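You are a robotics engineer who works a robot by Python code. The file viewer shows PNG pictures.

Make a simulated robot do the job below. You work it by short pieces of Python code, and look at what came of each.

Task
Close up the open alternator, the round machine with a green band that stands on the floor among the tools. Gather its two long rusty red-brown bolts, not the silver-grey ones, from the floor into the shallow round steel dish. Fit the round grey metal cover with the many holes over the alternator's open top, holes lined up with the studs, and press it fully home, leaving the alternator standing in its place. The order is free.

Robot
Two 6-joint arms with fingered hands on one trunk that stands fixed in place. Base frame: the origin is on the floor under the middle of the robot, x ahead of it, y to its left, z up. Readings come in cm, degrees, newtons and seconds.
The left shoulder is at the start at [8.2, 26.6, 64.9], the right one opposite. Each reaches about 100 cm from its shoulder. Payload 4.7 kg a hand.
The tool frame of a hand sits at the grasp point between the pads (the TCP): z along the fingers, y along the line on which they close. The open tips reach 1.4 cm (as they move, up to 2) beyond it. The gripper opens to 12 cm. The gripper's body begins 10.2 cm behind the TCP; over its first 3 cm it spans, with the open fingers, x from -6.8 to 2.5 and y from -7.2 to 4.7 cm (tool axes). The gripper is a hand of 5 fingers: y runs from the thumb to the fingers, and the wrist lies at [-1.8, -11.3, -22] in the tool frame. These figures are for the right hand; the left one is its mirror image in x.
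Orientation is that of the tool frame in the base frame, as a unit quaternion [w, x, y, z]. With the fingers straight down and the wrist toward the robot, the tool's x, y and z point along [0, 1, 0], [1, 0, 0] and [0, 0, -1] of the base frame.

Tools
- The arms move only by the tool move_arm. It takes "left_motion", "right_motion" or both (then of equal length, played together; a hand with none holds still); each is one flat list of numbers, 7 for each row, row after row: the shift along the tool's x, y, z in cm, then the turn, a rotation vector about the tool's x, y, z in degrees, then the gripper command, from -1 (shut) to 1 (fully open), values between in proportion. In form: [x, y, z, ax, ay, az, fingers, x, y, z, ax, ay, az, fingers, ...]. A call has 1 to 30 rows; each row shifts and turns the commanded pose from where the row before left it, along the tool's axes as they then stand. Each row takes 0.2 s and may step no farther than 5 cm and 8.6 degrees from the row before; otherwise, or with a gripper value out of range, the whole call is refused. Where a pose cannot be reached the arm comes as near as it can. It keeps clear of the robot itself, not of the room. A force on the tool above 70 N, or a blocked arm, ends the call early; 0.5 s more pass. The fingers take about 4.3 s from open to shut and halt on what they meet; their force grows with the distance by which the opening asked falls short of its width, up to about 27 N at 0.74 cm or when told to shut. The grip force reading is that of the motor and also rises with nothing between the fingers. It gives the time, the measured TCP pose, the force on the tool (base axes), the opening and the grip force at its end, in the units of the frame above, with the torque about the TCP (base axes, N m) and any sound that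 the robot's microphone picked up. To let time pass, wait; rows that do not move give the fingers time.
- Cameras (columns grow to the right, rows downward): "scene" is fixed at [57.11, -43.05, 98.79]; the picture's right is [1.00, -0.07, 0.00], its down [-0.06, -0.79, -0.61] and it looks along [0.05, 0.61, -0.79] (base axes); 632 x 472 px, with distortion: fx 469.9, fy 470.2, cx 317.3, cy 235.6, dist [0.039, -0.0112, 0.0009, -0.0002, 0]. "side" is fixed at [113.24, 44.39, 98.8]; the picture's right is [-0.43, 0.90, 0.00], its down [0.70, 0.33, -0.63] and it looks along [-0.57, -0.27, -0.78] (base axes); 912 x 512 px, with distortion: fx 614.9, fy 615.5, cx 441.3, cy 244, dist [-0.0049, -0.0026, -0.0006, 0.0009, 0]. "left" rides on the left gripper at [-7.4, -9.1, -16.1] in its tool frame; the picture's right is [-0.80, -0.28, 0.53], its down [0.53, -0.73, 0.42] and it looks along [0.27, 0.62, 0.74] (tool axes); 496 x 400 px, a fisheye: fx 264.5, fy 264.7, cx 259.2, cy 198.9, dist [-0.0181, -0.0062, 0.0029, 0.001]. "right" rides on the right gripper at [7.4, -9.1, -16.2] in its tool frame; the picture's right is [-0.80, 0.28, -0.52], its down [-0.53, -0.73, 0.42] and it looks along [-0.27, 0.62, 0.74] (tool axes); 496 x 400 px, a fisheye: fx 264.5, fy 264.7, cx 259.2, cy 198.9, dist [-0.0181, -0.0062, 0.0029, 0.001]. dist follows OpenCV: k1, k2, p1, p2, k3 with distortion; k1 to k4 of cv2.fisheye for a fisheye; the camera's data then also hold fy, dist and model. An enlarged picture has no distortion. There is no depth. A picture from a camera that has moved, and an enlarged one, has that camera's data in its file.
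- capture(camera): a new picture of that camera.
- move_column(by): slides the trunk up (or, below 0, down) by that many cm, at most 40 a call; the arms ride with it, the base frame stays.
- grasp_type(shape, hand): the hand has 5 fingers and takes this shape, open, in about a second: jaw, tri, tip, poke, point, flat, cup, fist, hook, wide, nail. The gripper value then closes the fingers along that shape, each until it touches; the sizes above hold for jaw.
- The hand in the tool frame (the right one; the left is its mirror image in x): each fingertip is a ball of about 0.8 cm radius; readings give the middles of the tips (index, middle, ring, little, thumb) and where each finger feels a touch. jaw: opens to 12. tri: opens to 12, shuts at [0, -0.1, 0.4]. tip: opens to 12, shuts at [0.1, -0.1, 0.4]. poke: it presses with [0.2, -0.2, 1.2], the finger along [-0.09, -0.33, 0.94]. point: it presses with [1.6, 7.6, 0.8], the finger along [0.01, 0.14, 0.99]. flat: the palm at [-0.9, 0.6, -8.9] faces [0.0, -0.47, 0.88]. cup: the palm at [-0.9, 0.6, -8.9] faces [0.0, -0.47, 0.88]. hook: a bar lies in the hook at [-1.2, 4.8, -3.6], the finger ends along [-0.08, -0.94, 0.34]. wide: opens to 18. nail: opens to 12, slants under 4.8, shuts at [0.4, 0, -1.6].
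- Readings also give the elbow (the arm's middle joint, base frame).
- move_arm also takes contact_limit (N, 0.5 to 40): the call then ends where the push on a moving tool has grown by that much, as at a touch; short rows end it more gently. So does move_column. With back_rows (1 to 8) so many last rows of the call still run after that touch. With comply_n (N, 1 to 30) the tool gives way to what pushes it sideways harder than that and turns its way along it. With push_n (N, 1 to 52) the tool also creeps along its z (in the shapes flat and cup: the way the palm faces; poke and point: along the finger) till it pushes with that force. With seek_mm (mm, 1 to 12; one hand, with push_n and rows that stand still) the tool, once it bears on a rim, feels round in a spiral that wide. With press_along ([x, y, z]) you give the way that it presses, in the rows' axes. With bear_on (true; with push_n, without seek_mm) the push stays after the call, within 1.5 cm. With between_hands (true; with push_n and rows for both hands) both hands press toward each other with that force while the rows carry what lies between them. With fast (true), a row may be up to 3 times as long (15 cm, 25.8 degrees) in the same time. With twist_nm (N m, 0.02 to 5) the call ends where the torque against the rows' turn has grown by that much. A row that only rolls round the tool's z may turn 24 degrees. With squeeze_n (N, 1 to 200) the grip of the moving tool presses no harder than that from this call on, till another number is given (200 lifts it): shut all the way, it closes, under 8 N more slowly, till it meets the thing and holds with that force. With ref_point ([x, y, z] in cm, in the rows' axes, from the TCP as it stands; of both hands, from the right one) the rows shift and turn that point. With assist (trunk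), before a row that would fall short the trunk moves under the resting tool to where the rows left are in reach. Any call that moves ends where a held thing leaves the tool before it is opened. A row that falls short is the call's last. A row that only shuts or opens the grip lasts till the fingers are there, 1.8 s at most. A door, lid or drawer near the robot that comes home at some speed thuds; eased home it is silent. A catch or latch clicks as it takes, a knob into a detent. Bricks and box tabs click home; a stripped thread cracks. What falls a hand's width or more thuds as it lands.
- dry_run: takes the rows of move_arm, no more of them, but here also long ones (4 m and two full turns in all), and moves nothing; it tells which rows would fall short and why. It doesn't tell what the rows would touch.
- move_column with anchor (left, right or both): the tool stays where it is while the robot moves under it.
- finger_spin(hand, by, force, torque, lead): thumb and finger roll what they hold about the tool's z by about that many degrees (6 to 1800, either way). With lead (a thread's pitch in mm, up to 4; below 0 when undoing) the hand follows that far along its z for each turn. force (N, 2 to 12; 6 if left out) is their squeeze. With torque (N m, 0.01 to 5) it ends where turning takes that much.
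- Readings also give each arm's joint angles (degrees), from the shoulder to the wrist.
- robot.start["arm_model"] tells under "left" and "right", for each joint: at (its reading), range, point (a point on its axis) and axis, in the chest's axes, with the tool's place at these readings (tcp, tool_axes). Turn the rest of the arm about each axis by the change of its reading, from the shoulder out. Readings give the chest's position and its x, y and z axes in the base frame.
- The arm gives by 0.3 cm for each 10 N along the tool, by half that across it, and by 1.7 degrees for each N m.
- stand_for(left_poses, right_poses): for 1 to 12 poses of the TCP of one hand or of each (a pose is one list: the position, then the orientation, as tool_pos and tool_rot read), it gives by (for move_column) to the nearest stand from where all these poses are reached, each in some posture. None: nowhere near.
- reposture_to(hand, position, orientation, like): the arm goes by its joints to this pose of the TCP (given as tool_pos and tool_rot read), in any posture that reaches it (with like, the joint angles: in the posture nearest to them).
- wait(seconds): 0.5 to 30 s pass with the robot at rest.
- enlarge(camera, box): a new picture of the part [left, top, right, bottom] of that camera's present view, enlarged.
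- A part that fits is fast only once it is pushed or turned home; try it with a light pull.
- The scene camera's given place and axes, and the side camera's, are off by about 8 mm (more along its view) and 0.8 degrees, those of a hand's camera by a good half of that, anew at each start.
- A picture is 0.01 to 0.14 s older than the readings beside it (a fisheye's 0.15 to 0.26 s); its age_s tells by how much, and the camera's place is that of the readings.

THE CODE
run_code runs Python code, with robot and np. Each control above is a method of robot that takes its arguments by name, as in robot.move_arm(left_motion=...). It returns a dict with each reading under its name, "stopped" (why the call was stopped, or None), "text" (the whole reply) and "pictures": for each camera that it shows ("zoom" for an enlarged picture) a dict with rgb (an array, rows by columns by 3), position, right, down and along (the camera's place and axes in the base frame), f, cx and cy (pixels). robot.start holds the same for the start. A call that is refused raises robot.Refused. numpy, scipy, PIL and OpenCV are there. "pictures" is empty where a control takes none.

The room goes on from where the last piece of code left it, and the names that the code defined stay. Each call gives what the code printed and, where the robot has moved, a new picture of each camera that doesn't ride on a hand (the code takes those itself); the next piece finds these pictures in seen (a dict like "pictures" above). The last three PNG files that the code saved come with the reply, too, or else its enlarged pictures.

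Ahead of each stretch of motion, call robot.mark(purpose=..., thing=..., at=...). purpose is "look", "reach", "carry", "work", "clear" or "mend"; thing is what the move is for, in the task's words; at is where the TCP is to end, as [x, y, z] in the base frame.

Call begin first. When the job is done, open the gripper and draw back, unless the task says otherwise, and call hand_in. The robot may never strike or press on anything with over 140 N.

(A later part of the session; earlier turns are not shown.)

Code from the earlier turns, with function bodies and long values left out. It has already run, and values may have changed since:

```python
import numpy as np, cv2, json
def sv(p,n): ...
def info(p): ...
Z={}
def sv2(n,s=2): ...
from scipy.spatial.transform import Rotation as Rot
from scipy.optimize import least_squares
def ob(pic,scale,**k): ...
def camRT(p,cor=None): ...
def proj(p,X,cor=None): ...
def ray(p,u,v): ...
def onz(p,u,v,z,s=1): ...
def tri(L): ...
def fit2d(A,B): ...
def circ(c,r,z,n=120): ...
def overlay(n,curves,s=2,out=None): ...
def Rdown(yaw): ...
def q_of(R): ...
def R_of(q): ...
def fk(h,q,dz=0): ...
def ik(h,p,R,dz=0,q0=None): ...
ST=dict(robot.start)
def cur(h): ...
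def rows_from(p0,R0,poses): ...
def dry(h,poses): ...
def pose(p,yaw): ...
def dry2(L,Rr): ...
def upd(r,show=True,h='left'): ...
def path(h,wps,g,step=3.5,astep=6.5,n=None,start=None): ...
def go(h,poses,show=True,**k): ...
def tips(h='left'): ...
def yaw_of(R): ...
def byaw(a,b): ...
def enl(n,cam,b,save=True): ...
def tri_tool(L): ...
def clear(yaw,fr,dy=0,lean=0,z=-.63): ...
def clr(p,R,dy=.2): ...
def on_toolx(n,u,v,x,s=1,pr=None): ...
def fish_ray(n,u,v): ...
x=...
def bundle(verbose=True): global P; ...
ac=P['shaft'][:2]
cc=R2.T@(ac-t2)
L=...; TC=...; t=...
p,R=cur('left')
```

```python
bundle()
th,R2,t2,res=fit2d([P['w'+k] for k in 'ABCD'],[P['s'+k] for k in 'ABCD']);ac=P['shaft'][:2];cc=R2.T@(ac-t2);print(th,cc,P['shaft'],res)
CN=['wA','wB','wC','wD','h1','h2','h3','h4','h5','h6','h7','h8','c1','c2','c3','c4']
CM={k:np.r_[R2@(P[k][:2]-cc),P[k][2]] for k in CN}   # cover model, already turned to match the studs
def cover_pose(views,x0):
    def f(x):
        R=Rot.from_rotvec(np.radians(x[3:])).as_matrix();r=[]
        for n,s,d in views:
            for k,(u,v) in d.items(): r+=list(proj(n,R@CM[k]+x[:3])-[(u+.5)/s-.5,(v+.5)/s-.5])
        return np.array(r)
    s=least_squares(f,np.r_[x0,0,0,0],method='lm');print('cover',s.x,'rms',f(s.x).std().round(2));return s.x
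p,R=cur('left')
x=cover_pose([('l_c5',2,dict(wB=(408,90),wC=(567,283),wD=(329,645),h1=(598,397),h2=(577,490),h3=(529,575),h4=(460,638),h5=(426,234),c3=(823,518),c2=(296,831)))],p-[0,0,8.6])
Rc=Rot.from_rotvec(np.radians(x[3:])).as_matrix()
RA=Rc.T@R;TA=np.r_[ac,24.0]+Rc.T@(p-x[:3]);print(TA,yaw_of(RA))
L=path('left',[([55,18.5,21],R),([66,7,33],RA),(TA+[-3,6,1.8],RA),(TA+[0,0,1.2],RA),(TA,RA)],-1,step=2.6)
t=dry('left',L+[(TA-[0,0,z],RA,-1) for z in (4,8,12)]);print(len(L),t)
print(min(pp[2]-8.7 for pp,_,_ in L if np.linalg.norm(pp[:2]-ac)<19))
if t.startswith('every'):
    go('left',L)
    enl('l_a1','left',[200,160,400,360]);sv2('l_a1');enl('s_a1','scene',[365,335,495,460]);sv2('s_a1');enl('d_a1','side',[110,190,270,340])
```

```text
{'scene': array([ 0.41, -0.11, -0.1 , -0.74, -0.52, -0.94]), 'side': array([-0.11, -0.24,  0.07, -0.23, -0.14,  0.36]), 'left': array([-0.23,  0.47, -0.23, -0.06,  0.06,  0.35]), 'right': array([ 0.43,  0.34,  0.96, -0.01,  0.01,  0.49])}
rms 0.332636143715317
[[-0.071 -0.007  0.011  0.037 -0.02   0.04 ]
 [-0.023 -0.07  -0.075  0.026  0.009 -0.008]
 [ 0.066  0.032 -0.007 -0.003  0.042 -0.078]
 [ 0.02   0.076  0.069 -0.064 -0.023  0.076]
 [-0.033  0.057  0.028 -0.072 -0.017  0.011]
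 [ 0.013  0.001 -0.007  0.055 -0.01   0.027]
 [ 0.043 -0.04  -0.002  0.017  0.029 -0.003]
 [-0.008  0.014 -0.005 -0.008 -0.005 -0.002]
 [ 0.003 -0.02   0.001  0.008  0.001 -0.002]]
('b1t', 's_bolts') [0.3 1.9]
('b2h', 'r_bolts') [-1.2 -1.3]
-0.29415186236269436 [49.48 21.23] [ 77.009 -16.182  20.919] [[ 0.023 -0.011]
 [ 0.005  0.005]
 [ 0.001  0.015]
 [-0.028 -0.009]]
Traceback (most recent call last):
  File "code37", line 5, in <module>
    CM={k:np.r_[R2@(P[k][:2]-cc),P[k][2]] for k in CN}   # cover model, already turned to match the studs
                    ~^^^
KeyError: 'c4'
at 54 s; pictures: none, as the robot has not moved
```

```python
P['c4']=onz('s_cov2',609,875,P['c3'][2],2)
CM={k:np.r_[R2@(P[k][:2]-cc),P[k][2]] for k in CN}
def cover_pose(views,x0):
    def f(x):
        R=Rot.from_rotvec(np.radians(x[3:])).as_matrix();r=[]
        for n,s,d in views:
            for k,(u,v) in d.items(): r+=list(proj(n,R@CM[k]+x[:3])-[(u+.5)/s-.5,(v+.5)/s-.5])
        return np.array(r)
    s=least_squares(f,np.r_[x0,0,0,0],method='lm');print('cover',s.x,'rms',f(s.x).std().round(2));return s.x
p,R=cur('left')
x=cover_pose([('l_c5',2,dict(wB=(408,90),wC=(567,283),wD=(329,645),h1=(598,397),h2=(577,490),h3=(529,575),h4=(460,638),h5=(426,234),c3=(823,518),c2=(296,831)))],p-[0,0,8.6])
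Rc=Rot.from_rotvec(np.radians(x[3:])).as_matrix()
RA=Rc.T@R;TA=np.r_[ac,24.0]+Rc.T@(p-x[:3]);print(TA,yaw_of(RA))
L=path('left',[([55,18.5,21],R),([66,7,33],RA),(TA+[-3,6,1.8],RA),(TA+[0,0,1.2],RA),(TA,RA)],-1,step=2.6)
t=dry('left',L+[(TA-[0,0,z],RA,-1) for z in (4,8,12)]);print(len(L),t)
zmin=min(pp[2]-8.7 for pp,_,_ in L if np.linalg.norm(pp[:2]-ac)<19);print(zmin)
if t.startswith('every') and zmin>23.6 and np.abs(x[3:]).max()<4:
    go('left',L)
    enl('l_a1','left',[200,160,400,360]);sv2('l_a1');enl('s_a1','scene',[365,335,495,460]);sv2('s_a1');enl('d_a1','side',[110,190,270,340])
```

```text
cover [49.479 21.073  2.555 -0.655  0.027  1.879] rms 0.24
[ 77.023 -16.007  32.818] -55.15040912823338
26 left hand would fall short: row 11 (row 11: joint 5 at its end (1 is at the shoulder); short by 0.9 cm and 1.0 degrees; another posture of the arm reaches the last pose; with assist the robot looks for a place from which the rows are in reach)
left fingertips at the last pose, as now bent (base frame): [[77.5, -18.8, 20.3], [79.3, -17.4, 20.4], [79.1, -14.1, 28.7], [80.2, -13.2, 29.3], [75.4, -13.9, 20.6]]
24.11770274661823
at 54 s; pictures: scene, side
```

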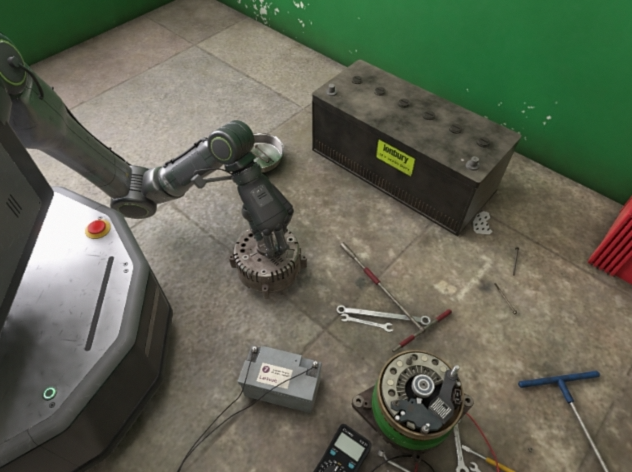

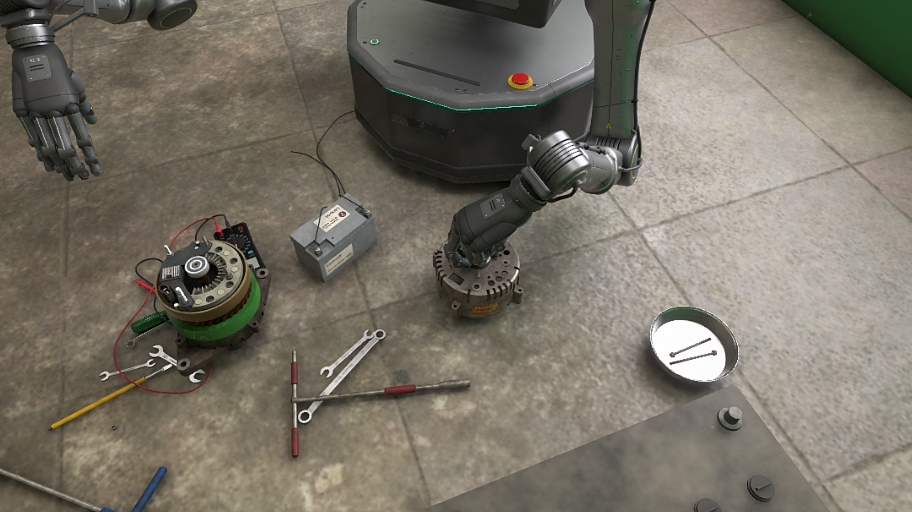

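```python
L=path('left',[([58,17.5,20],R),([70,5,32.5],RA),(TA+[-2.3,6,1.8],RA),(TA+[0,0,1.2],RA),(TA,RA)],-1,step=2.6)
t=dry('left',L+[(TA-[0,0,z],RA,-1) for z in (4,8,12)]);print(len(L),t)
zmin=min(pp[2]-8.7 for pp,_,_ in L if np.linalg.norm(pp[:2]-ac)<19);print(zmin)
q=np.array(ST['left_joint angles']);print([ (q:=ik('left',pp,RR,-10,q)[0])[5].round() for pp,RR,_ in L])
if t.startswith('every') and zmin>23.6:
    go('left',L)
    enl('l_a1','left',[200,160,400,360]);sv2('l_a1');enl('s_a1','scene',[365,335,495,460]);sv2('s_a1');enl('d_a1','side',[110,190,270,340])
```

```text
26 every row is in reach
left fingertips at the last pose, as now bent (base frame): [[77.5, -18.8, 20.3], [79.3, -17.4, 20.4], [79.1, -14.1, 28.7], [80.2, -13.2, 29.3], [75.4, -13.9, 20.6]]
24.11770274661824
[np.float64(-101.0), np.float64(-102.0), np.float64(-104.0), np.float64(-105.0), np.float64(-107.0), np.float64(-108.0), np.float64(-109.0), np.float64(-110.0), np.float64(-110.0), np.float64(-111.0), np.float64(-111.0), np.float64(-111.0), np.float64(-111.0), np.float64(-110.0), np.float64(-109.0), np.float64(-108.0), np.float64(-106.0), np.float64(-105.0), np.float64(-103.0), np.float64(-100.0), np.float64(-97.0), np.float64(-94.0), np.float64(-89.0), np.float64(-86.0), np.float64(-85.0), np.float64(-85.0)]
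t: 59.8
left_tool_pos: [76.86, -16.33, 32.77]
left_tool_rot: [-0.006, 0.954, 0.3, 0.004]
left_contact_force: [0.6, -0.5, -5.1]
left_ft_torque: [0.02, -0.04, 0.0]
left_grip_width: 3.06
left_grip_force: 27.1
left_shape: tri
left_fingertips: [[-1.16, 2.36, 0.4], [0.99, 2.31, 0.45], [3.0, -0.5, -7.74], [4.39, -0.6, -8.38], [0.04, -2.7, 0.34]]
left_touch: [[-0.86, 1.97, 0.58], [0.75, 1.89, 0.66], -, -, [-0.07, -2.08, 0.4]]
left_joint angles: [72.2, -11.5, 0.0, 53.7, 21.2, -85.3, -20.9]
left_elbow: [46.13, 9.02, 41.88]
left joints allow a turn about the tool's z of: [30.0, -10.0]
chest position: [0.28, -0.13, 54.49]
at 60 s; pictures: scene, side, l_a1.png, s_a1.png, d_a1.png
```

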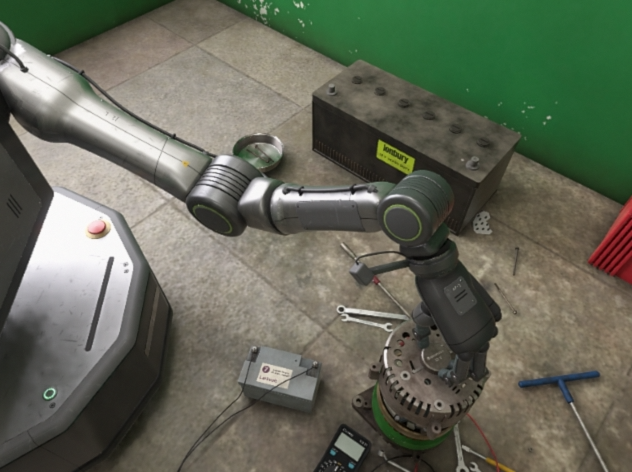

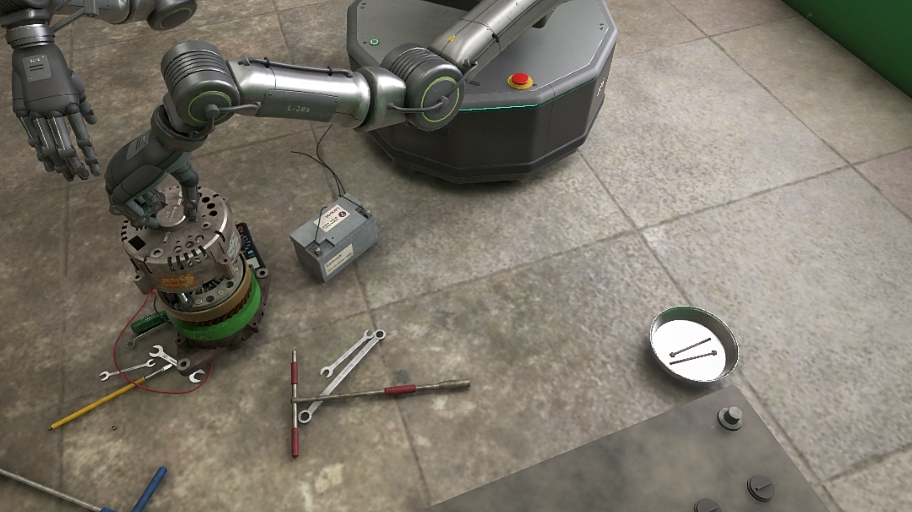

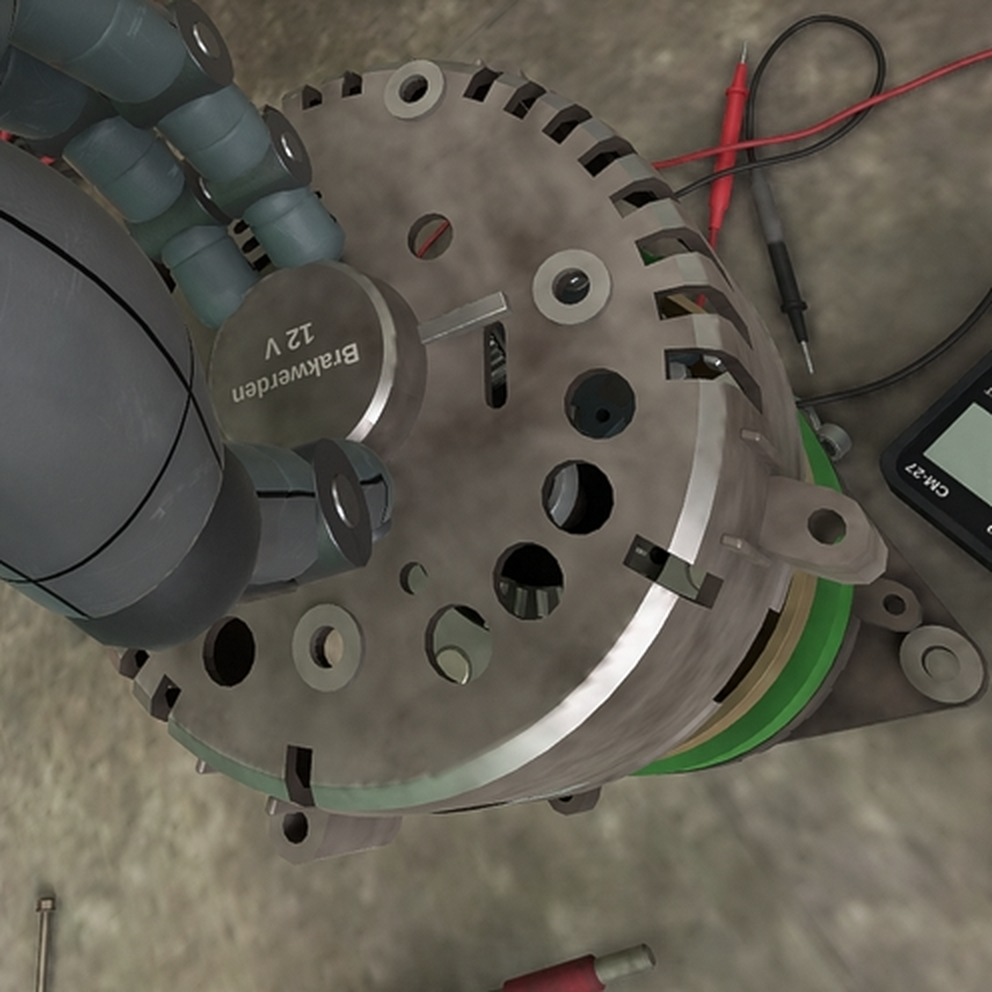

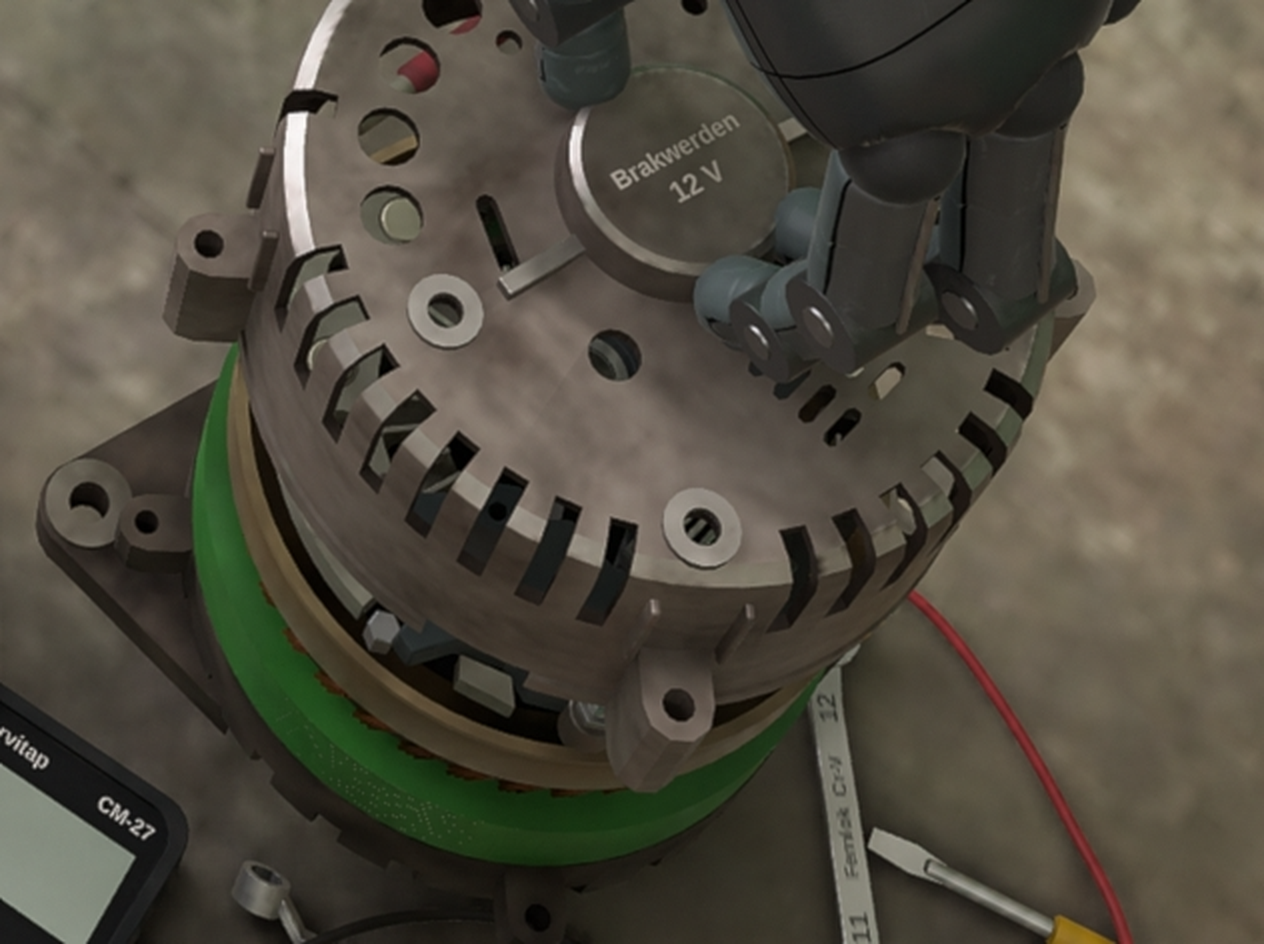

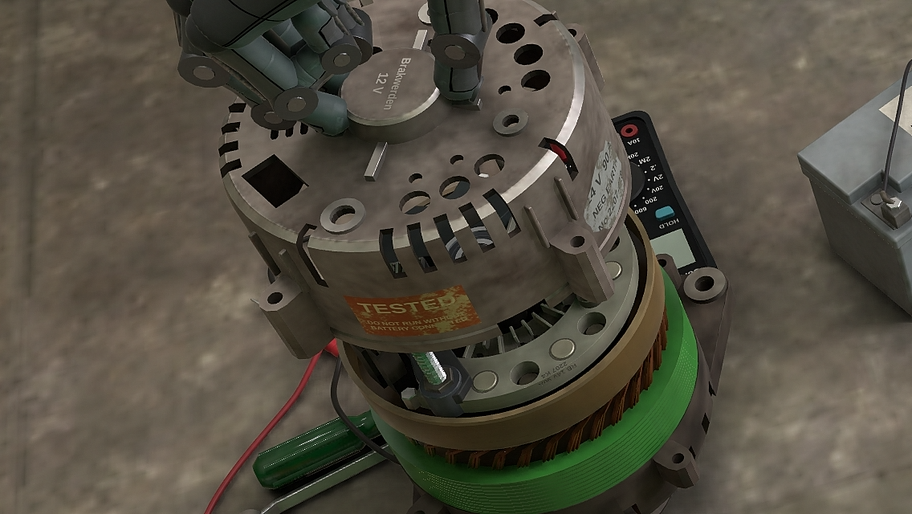

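```python
VL=('l_a1',2,dict(wB=(414,89),wC=(570,287),wD=(327,647),h1=(600,403),h2=(577,497),h3=(529,581),h4=(459,644),h5=(430,236),c3=(827,526),c2=(295,828)))
VS=('s_a1',2,dict(wB=(702,527),wC=(445,311),h1=(391,214),h2=(389,137),h3=(410,65),h5=(614,355),c3=(208,243),c4=(678,704)))
VD=('d_a1',1,dict(wA=(343,215),wD=(510,122),h3=(528,54),h4=(536,80),h2=(510,33),h6=(489,165),h7=(455,187),h8=(415,202),c1=(274,298),c2=(577,241)))
p,R=cur('left')
for V in ([VL],[VS],[VD],[VS,VD],[VL,VS,VD]): x=cover_pose(V,p-[0,0,8.6])
print(ac)
print(proj('l_a1',np.array([P['e1'],P['E1']]))*2+.5,proj('s_a1',np.array([P['e1'],P['E1'],P['e4']]))*2+.5,proj('d_a1',np.array([P['E1'],P['e2'],P['d3'],P['d4']])))
enl('r_a1','right',[135,25,285,175])
x=cover_pose([VS,VD],p-[0,0,8.6]);Rc=Rot.from_rotvec(np.radians(x[3:])).as_matrix()
overlay('r_a1',[np.array([Rc@CM[k]+x[:3] for k in CN]),circ([0,0],7.6,0)@Rc.T+x[:3],circ(ac,7.25,18.2),circ(ac,7.6,12.7)],s=2.5)
```

```text
cover [ 76.897 -16.278  23.977  -0.483   0.029  -0.87 ] rms 0.24
cover [ 76.802 -16.203  23.831  -0.318   0.191  -0.564] rms 0.28
cover [ 76.804 -16.395  23.978  -0.895  -0.094  -0.459] rms 0.49
cover [ 76.79  -16.312  24.008  -0.589   0.048  -0.747] rms 0.49
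cover [ 76.841 -16.253  24.029  -0.289  -0.034  -0.763] rms 0.86
[ 77.009 -16.182]
[[898.987 606.088]
 [947.24  664.604]] [[146.624 521.91 ]
 [ 87.522 502.748]
 [537.312 917.85 ]] [[704.946 282.887]
 [678.871 458.491]
 [562.564 348.537]
 [485.01  380.622]]
cover [ 76.79  -16.312  24.008  -0.589   0.048  -0.747] rms 0.49
at 60 s; pictures: r_a1.png, r_a1_o.png
```

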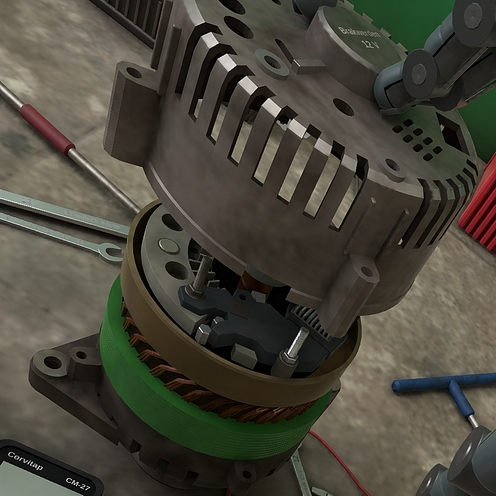

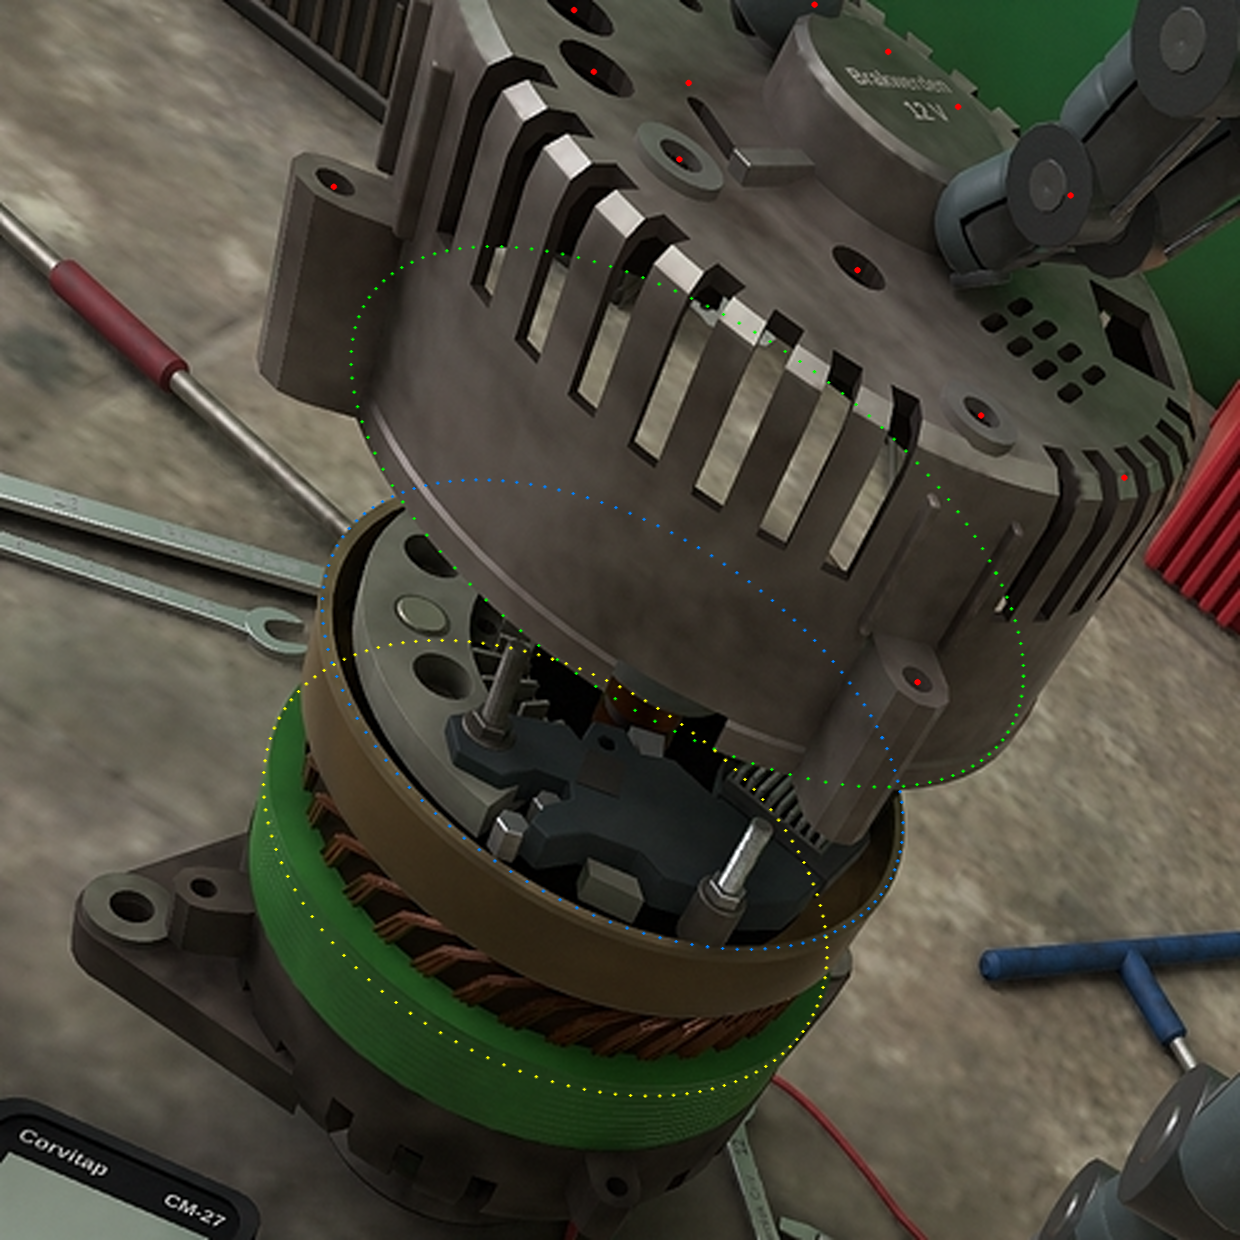

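```python
from scipy.ndimage import map_coordinates,gaussian_filter
RAD=dict(wA=.83,wB=.71,wC=.71,wD=.71,h1=.58,h2=.58,h3=.58,h4=.58,h5=.48,h6=.58,h7=.58,h8=.58,c1=.29,c2=.29,c3=.29,c4=.29)
_G={}
def grad(n):
    k=(n,id(Z[n]))
    if k not in _G:
        g=np.sqrt(Z[n]['rgb'].astype(float).mean(2));_G[k]=(gaussian_filter(g,.9,order=(0,1)),gaussian_filter(g,.9,order=(1,0)),Z[n])
    return _G[k][:2]
def refine(n,C,Rc,r,W=6):
    gx,gy=grad(n);c0=proj(n,C);best=None
    for sc in (.95,1,1.05):
        e=proj(n,circ([0,0],r*sc,0,49)[:-1]@Rc.T+C);t=np.roll(e,-1,0)-np.roll(e,1,0);nr=np.c_[t[:,1],-t[:,0]];nr/=np.linalg.norm(nr,axis=1)[:,None]
        H,Wd=gx.shape
        if e.min()<2 or e[:,0].max()>Wd-3 or e[:,1].max()>H-3: return None
        o=np.zeros(2)
        for w,st in ((W,.5),(.5,.1)):
            D=o+np.stack(np.meshgrid(np.arange(-w,w+1e-6,st),np.arange(-w,w+1e-6,st)),-1).reshape(-1,2);Q=e[None]+D[:,None]
            v=np.abs(map_coordinates(gx,[Q[...,1],Q[...,0]],order=1)*nr[:,0]+map_coordinates(gy,[Q[...,1],Q[...,0]],order=1)*nr[:,1])
            s=np.sqrt(v).mean(1);i=s.argmax();o=D[i]
        if best is None or s[i]>best[0]: best=(s[i],c0+o,sc)
    return best
VIS=dict(l=['wB','wC','wD','h1','h2','h3','h4','h5','h6','c2','c3'],s=['wB','wC','h1','h2','h3','h4','h5','c3','c4'],d=['wA','wD','h2','h3','h4','h6','h7','h8','c1','c2'],r=['wB','wC','h1','h2','h3','h5','c3','c4'])
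def auto_pose(names,x0,W=8):
    x=np.array(x0,float)
    for it in range(3):
        Rc=Rot.from_rotvec(np.radians(x[3:])).as_matrix();M=[]
        for n in names:
            for k in VIS[n[0]]:
                b=refine(n,Rc@CM[k]+x[:3],Rc,RAD[k],W if it==0 else 3)
                if b and b[0]>.3: M.append((n,k,b[1]))
        def f(x):
            R=Rot.from_rotvec(np.radians(x[3:6])).as_matrix()
            return np.concatenate([proj(n,R@CM[k]+x[:3]+(x[6:9] if n[0]=='l' else 0))-uv for n,k,uv in M]+[x[6:9]/.15])
        s=least_squares(f,np.r_[x,0,0,0],method='lm');s=least_squares(f,s.x,loss='soft_l1',f_scale=.7,x_scale='jac');x=s.x[:6]
    r=np.linalg.norm(f(s.x)[:-3].reshape(-1,2),axis=1)
    print(names,'off',x[:2]-ac,'z %.2f'%x[2],'rot',x[3:],'n',len(M),'med %.2f max %.2f'%(np.median(r),r.max()))
    return x
x=auto_pose(['l_a1','s_a1','d_a1','r_a1'],x)
def target(x,zb):
    p,R=cur('left');Rc=Rot.from_rotvec(np.radians(x[3:])).as_matrix()
    return np.r_[ac,zb]+Rc.T@(p-x[:3]),Rc.T@R
def shots(t,save=False):
    enl('l_'+t,'left',[200,160,400,360],save);enl('s_'+t,'scene',[360,335,490,455],save);enl('d_'+t,'side',[125,205,275,340],save);enl('r_'+t,'right',[125,35,270,180],save)
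    return [c+'_'+t for c in 'lsdr']
if np.linalg.norm(x[:2]-[76.8,-16.3])<.12:
    p,R=cur('left');T,Rn=target(x,19.0);rv=Rot.from_matrix(Rn@R.T).as_rotvec()
    go('left',[(p+(T-p)*[f,f,fz],Rot.from_rotvec(rv*f).as_matrix()@R,-1) for f,fz in ((.4,.05),(.8,.15),(1,.3),(1,.48),(1,.66),(1,.82),(1,.94),(1,1))])
    print(T);N=shots('a2');x=auto_pose(N,np.r_[ac,19,0,0,0],12);auto_pose(N[1:3],x);auto_pose(N[1:],x)
    Rc=Rot.from_rotvec(np.radians(x[3:])).as_matrix()
    for n,s in (('s_a2',1.5),('r_a2',2)): overlay(n,[np.array([Rc@CM[k]+x[:3] for k in VIS[n[0]]])],s=s)
```

```text
['l_a1', 's_a1', 'd_a1', 'r_a1'] off [-0.239 -0.133] z 24.03 rot [-0.57   0.221 -0.845] n 35 med 0.39 max 4.03
t: 62.3
left_tool_pos: [77.04, -16.19, 27.76]
left_tool_rot: [-0.012, 0.952, 0.305, 0.006]
left_contact_force: [-0.4, 0.5, -4.7]
left_ft_torque: [0.02, 0.0, -0.01]
left_grip_width: 3.08
left_grip_force: 27.1
left_shape: tri
left_fingertips: [[-1.16, 2.36, 0.4], [0.99, 2.31, 0.45], [3.0, -0.5, -7.74], [4.39, -0.6, -8.38], [-0.08, -2.66, 0.4]]
left_touch: [[-0.83, 2.01, 0.48], [0.76, 1.87, 0.55], -, -, [-0.07, -2.05, 0.4]]
left_joint angles: [68.8, -12.8, 0.0, 51.6, 18.8, -81.0, -22.9]
left_elbow: [44.85, 9.13, 39.55]
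left joints allow a turn about the tool's z of: [30.0, -10.0]
chest position: [0.28, -0.13, 54.49]
[ 77.066 -16.283  27.74 ]
['l_a2', 's_a2', 'd_a2', 'r_a2'] off [-0.016  0.043] z 18.98 rot [-0.046  0.078  0.201] n 38 med 0.40 max 4.12
['s_a2', 'd_a2'] off [-0.013  0.052] z 18.97 rot [0.01  0.026 0.132] n 19 med 0.36 max 0.90
['s_a2', 'd_a2', 'r_a2'] off [-0.005  0.063] z 18.97 rot [0.083 0.003 0.153] n 27 med 0.40 max 3.86
at 62 s; pictures: scene, side, s_a2_o.png, r_a2_o.png
```

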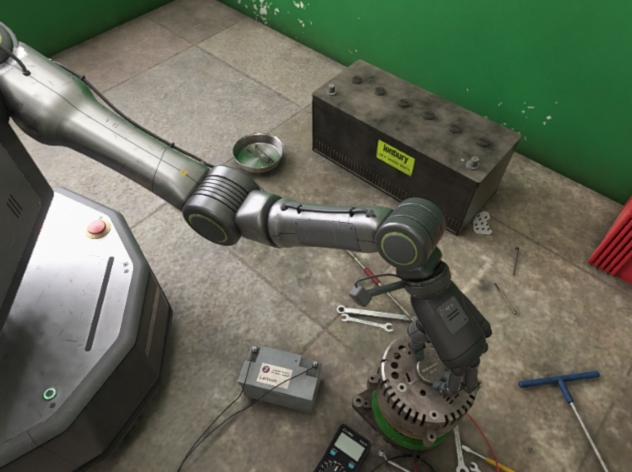

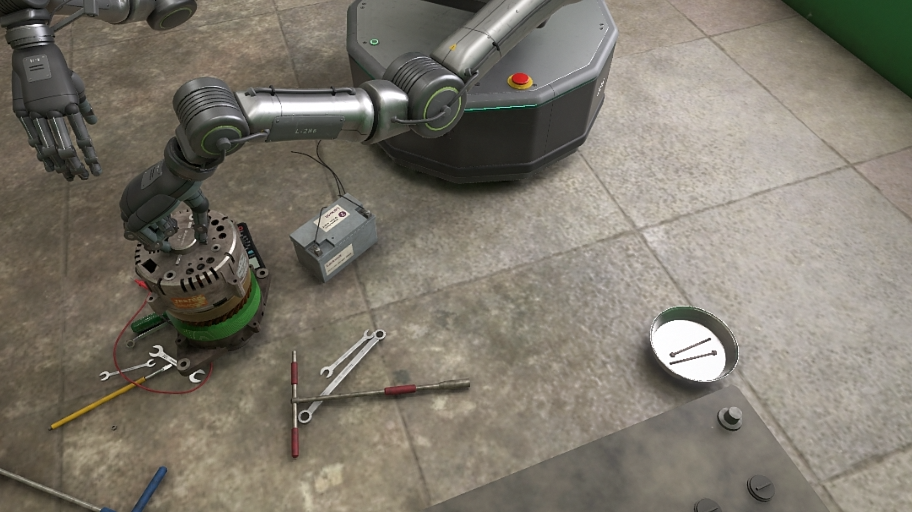

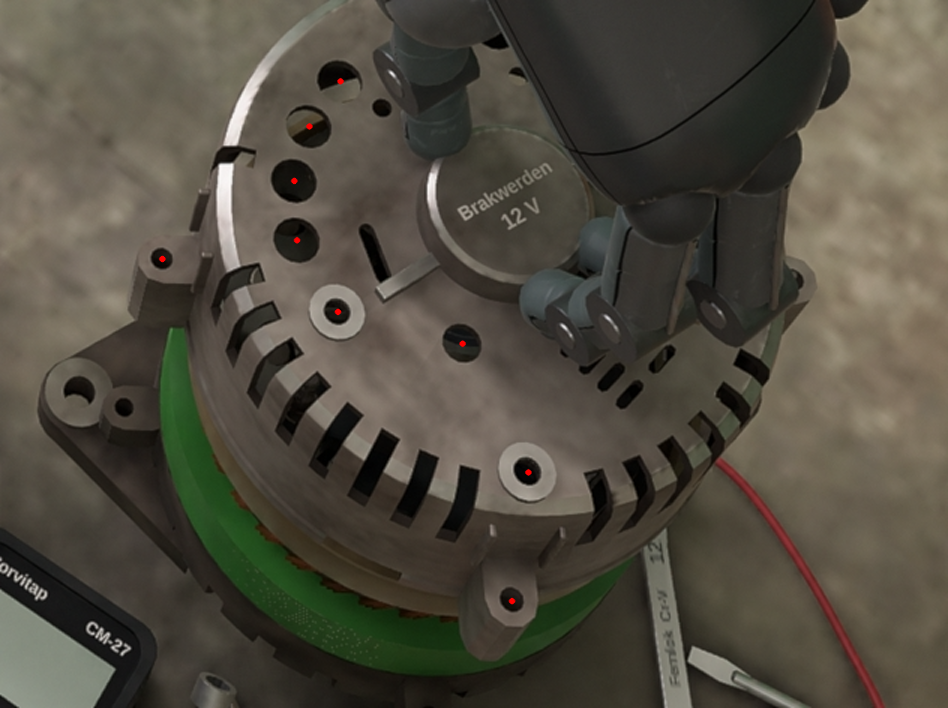

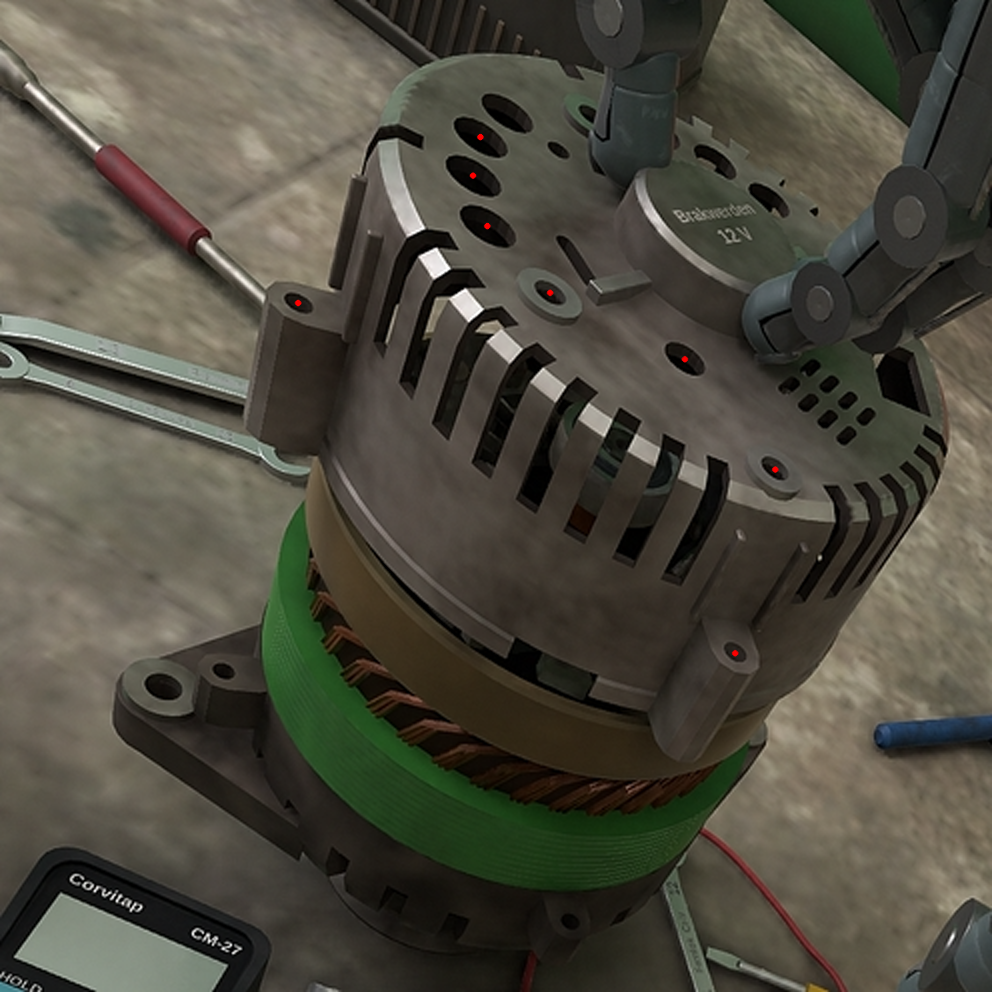

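```python
p,R=cur('left');T,Rn=target(x,12.5);rv=Rot.from_matrix(Rn@R.T).as_rotvec()
n=22
r=go('left',[(p+(T-p)*[min(1,i/2),min(1,i/2),i/n],Rot.from_rotvec(rv*min(1,i/2)).as_matrix()@R,-1) for i in range(1,n+1)],contact_limit=7)
def check(t,x0,W=10,names='lsdr'):
    N=shots(t);x=auto_pose([n for n in N if n[0] in names],x0,W)
    sv2('r_'+t);sv(Z['d_'+t],'d_'+t+'.png');sv2('l_'+t)
    return x
x=check('a3',np.r_[ac,ST['left_tool_pos'][2]-8.77,0,0,0])
```

```text
t: 66.9
left_tool_pos: [77.14, -16.25, 22.89]
left_tool_rot: [-0.012, 0.952, 0.305, 0.005]
left_contact_force: [-0.3, 0.9, -2.0]
left_ft_torque: [0.01, 0.01, 0.0]
left_grip_width: 3.08
left_grip_force: 26.9
left_shape: tri
left_fingertips: [[-1.16, 2.36, 0.4], [0.99, 2.31, 0.45], [3.0, -0.5, -7.74], [4.39, -0.6, -8.38], [0.01, -2.72, 0.36]]
left_touch: [[-0.89, 1.84, 0.53], [0.68, 1.81, 0.62], -, -, [-0.13, -2.16, 0.4]]
left_joint angles: [65.8, -13.7, 0.0, 48.7, 17.5, -76.1, -25.1]
left_elbow: [43.9, 8.75, 37.95]
left joints allow a turn about the tool's z of: [20.0, 0.0]
chest position: [0.26, -0.13, 54.48]
stopped in row 20 (left hand): the force on the tool changed by as much as was asked; the commanded pose now lies on the row's line, as far along as the tool got
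['l_a3', 's_a3', 'd_a3', 'r_a3'] off [-0.067 -0.084] z 14.20 rot [-0.271  0.215 -0.471] n 38 med 0.44 max 3.61
at 67 s; pictures: scene, side, r_a3.png, d_a3.png, l_a3.png
```

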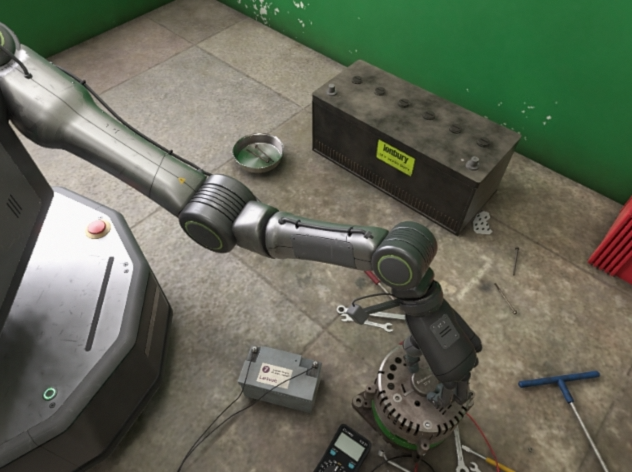

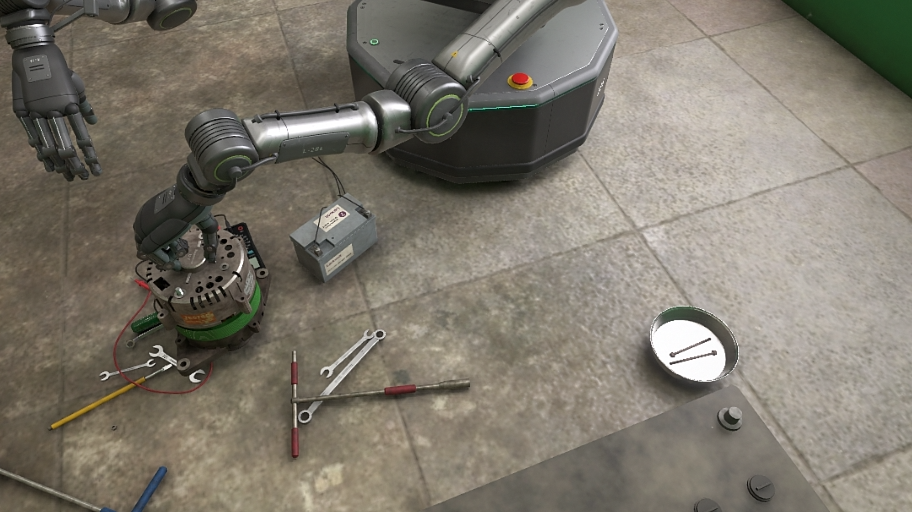

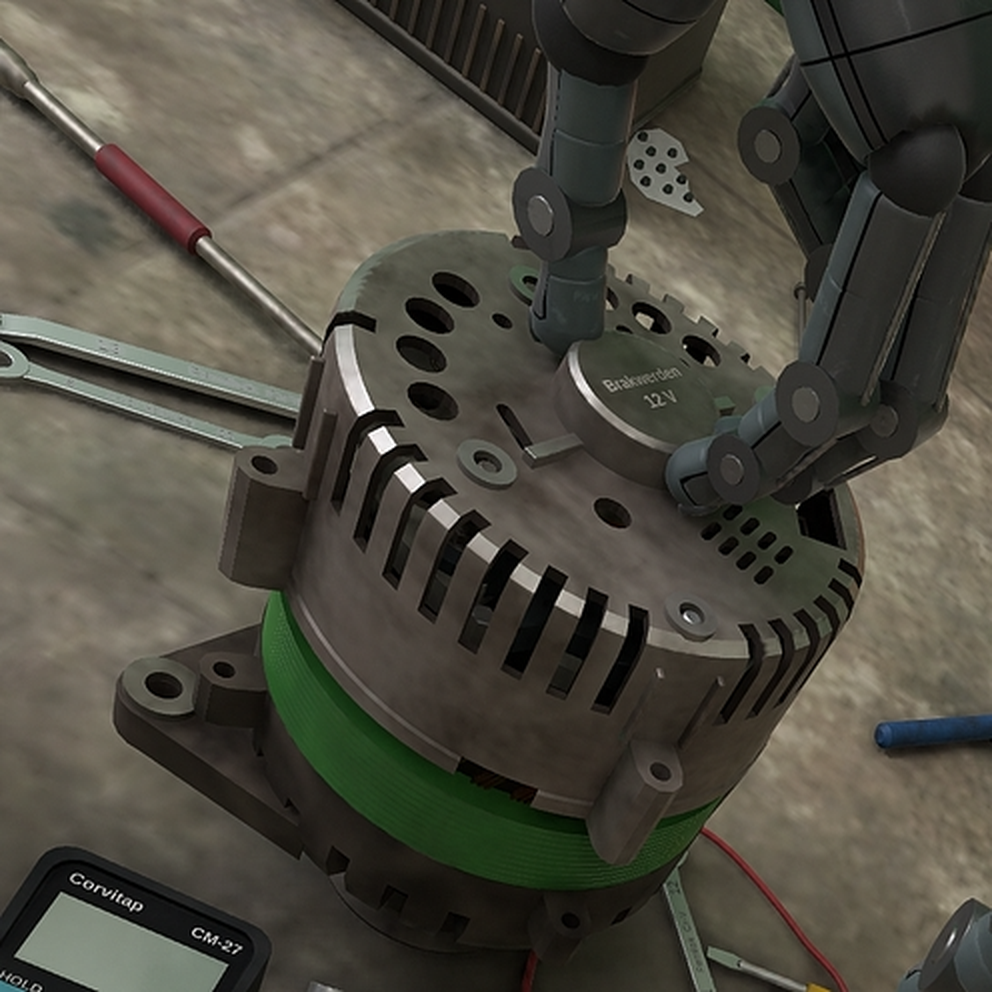

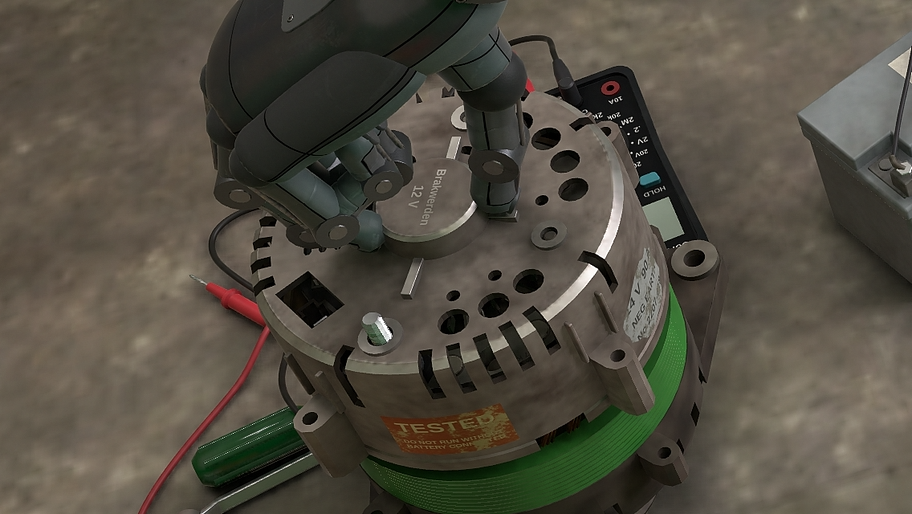

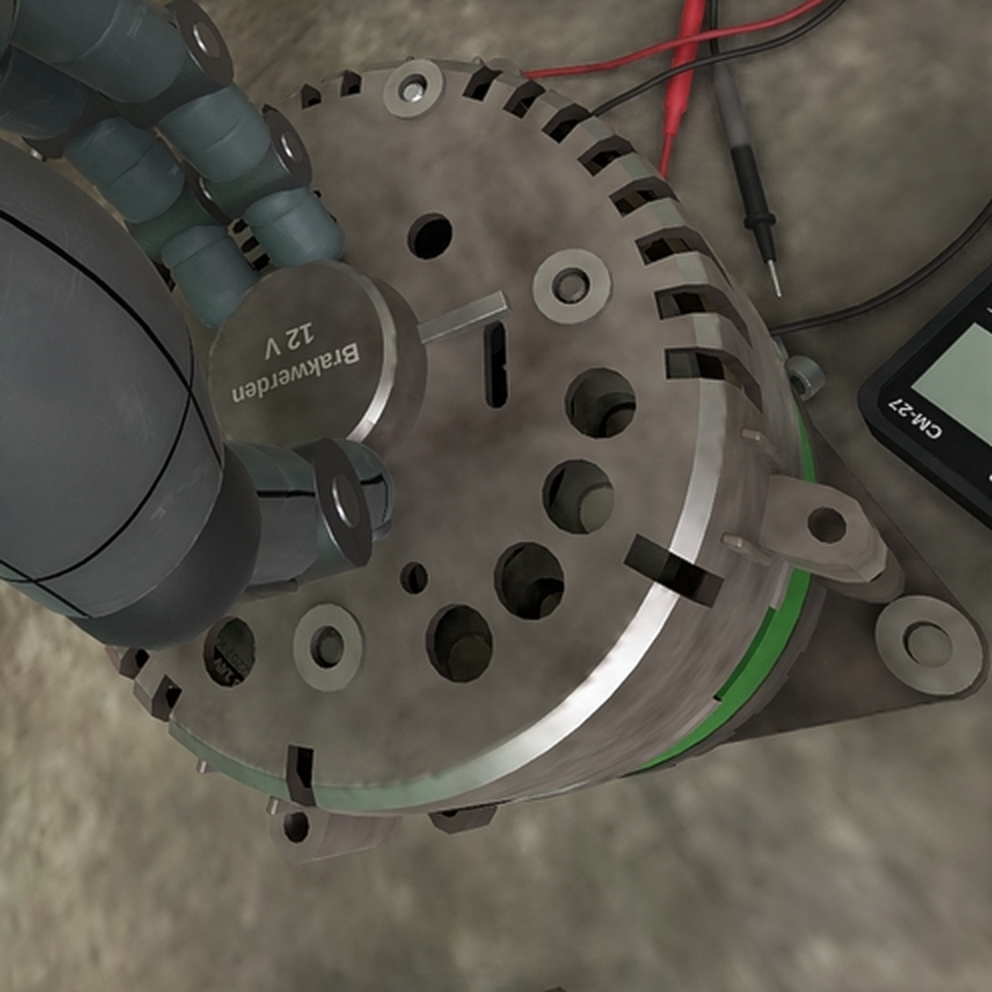

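```python
robot.mark(purpose='work',thing='round grey metal cover',at=[77.2,-16.2,21.3])
p,R=cur('left');dn=[float(v) for v in R.T@[0,0,-1]]
Rn=Rot.from_rotvec(np.radians([.15,-.1,.3])).as_matrix()@R
r=go('left',[(p+[.03,.04,-.1],Rn,-1)]*10,push_n=22,press_along=dn)
x=check('a4',np.r_[ac,ST['left_tool_pos'][2]-8.7,0,0,0],14)
```

```text
t: 69.0
left_tool_pos: [77.36, -16.33, 22.76]
left_tool_rot: [-0.01, 0.951, 0.308, 0.012]
left_contact_force: [-0.2, 0.6, 17.2]
left_mean force: [-0.95, -0.16, 14.41]
left_ft_torque: [0.03, 0.12, -0.04]
left_grip_width: 3.15
left_grip_force: 27.2
left_shape: tri
left_fingertips: [[-1.16, 2.36, 0.4], [0.99, 2.31, 0.45], [3.0, -0.5, -7.74], [4.39, -0.6, -8.38], [0.01, -2.72, 0.36]]
left_touch: [[-0.98, 2.09, 0.71], [0.72, 1.91, 0.61], -, -, [-0.09, -2.14, 0.61]]
left_joint angles: [65.6, -14.0, 0.0, 48.5, 16.7, -75.1, -25.2]
left_elbow: [43.77, 8.81, 37.67]
left joints allow a turn about the tool's z of: [20.0, 0.0]
chest position: [0.1, -0.08, 54.54]
['l_a4', 's_a4', 'd_a4', 'r_a4'] off [ 0.151 -0.037] z 14.11 rot [ 0.595 -0.315  0.316] n 38 med 0.43 max 3.19
at 69 s; pictures: scene, side, r_a4.png, d_a4.png, l_a4.png
```

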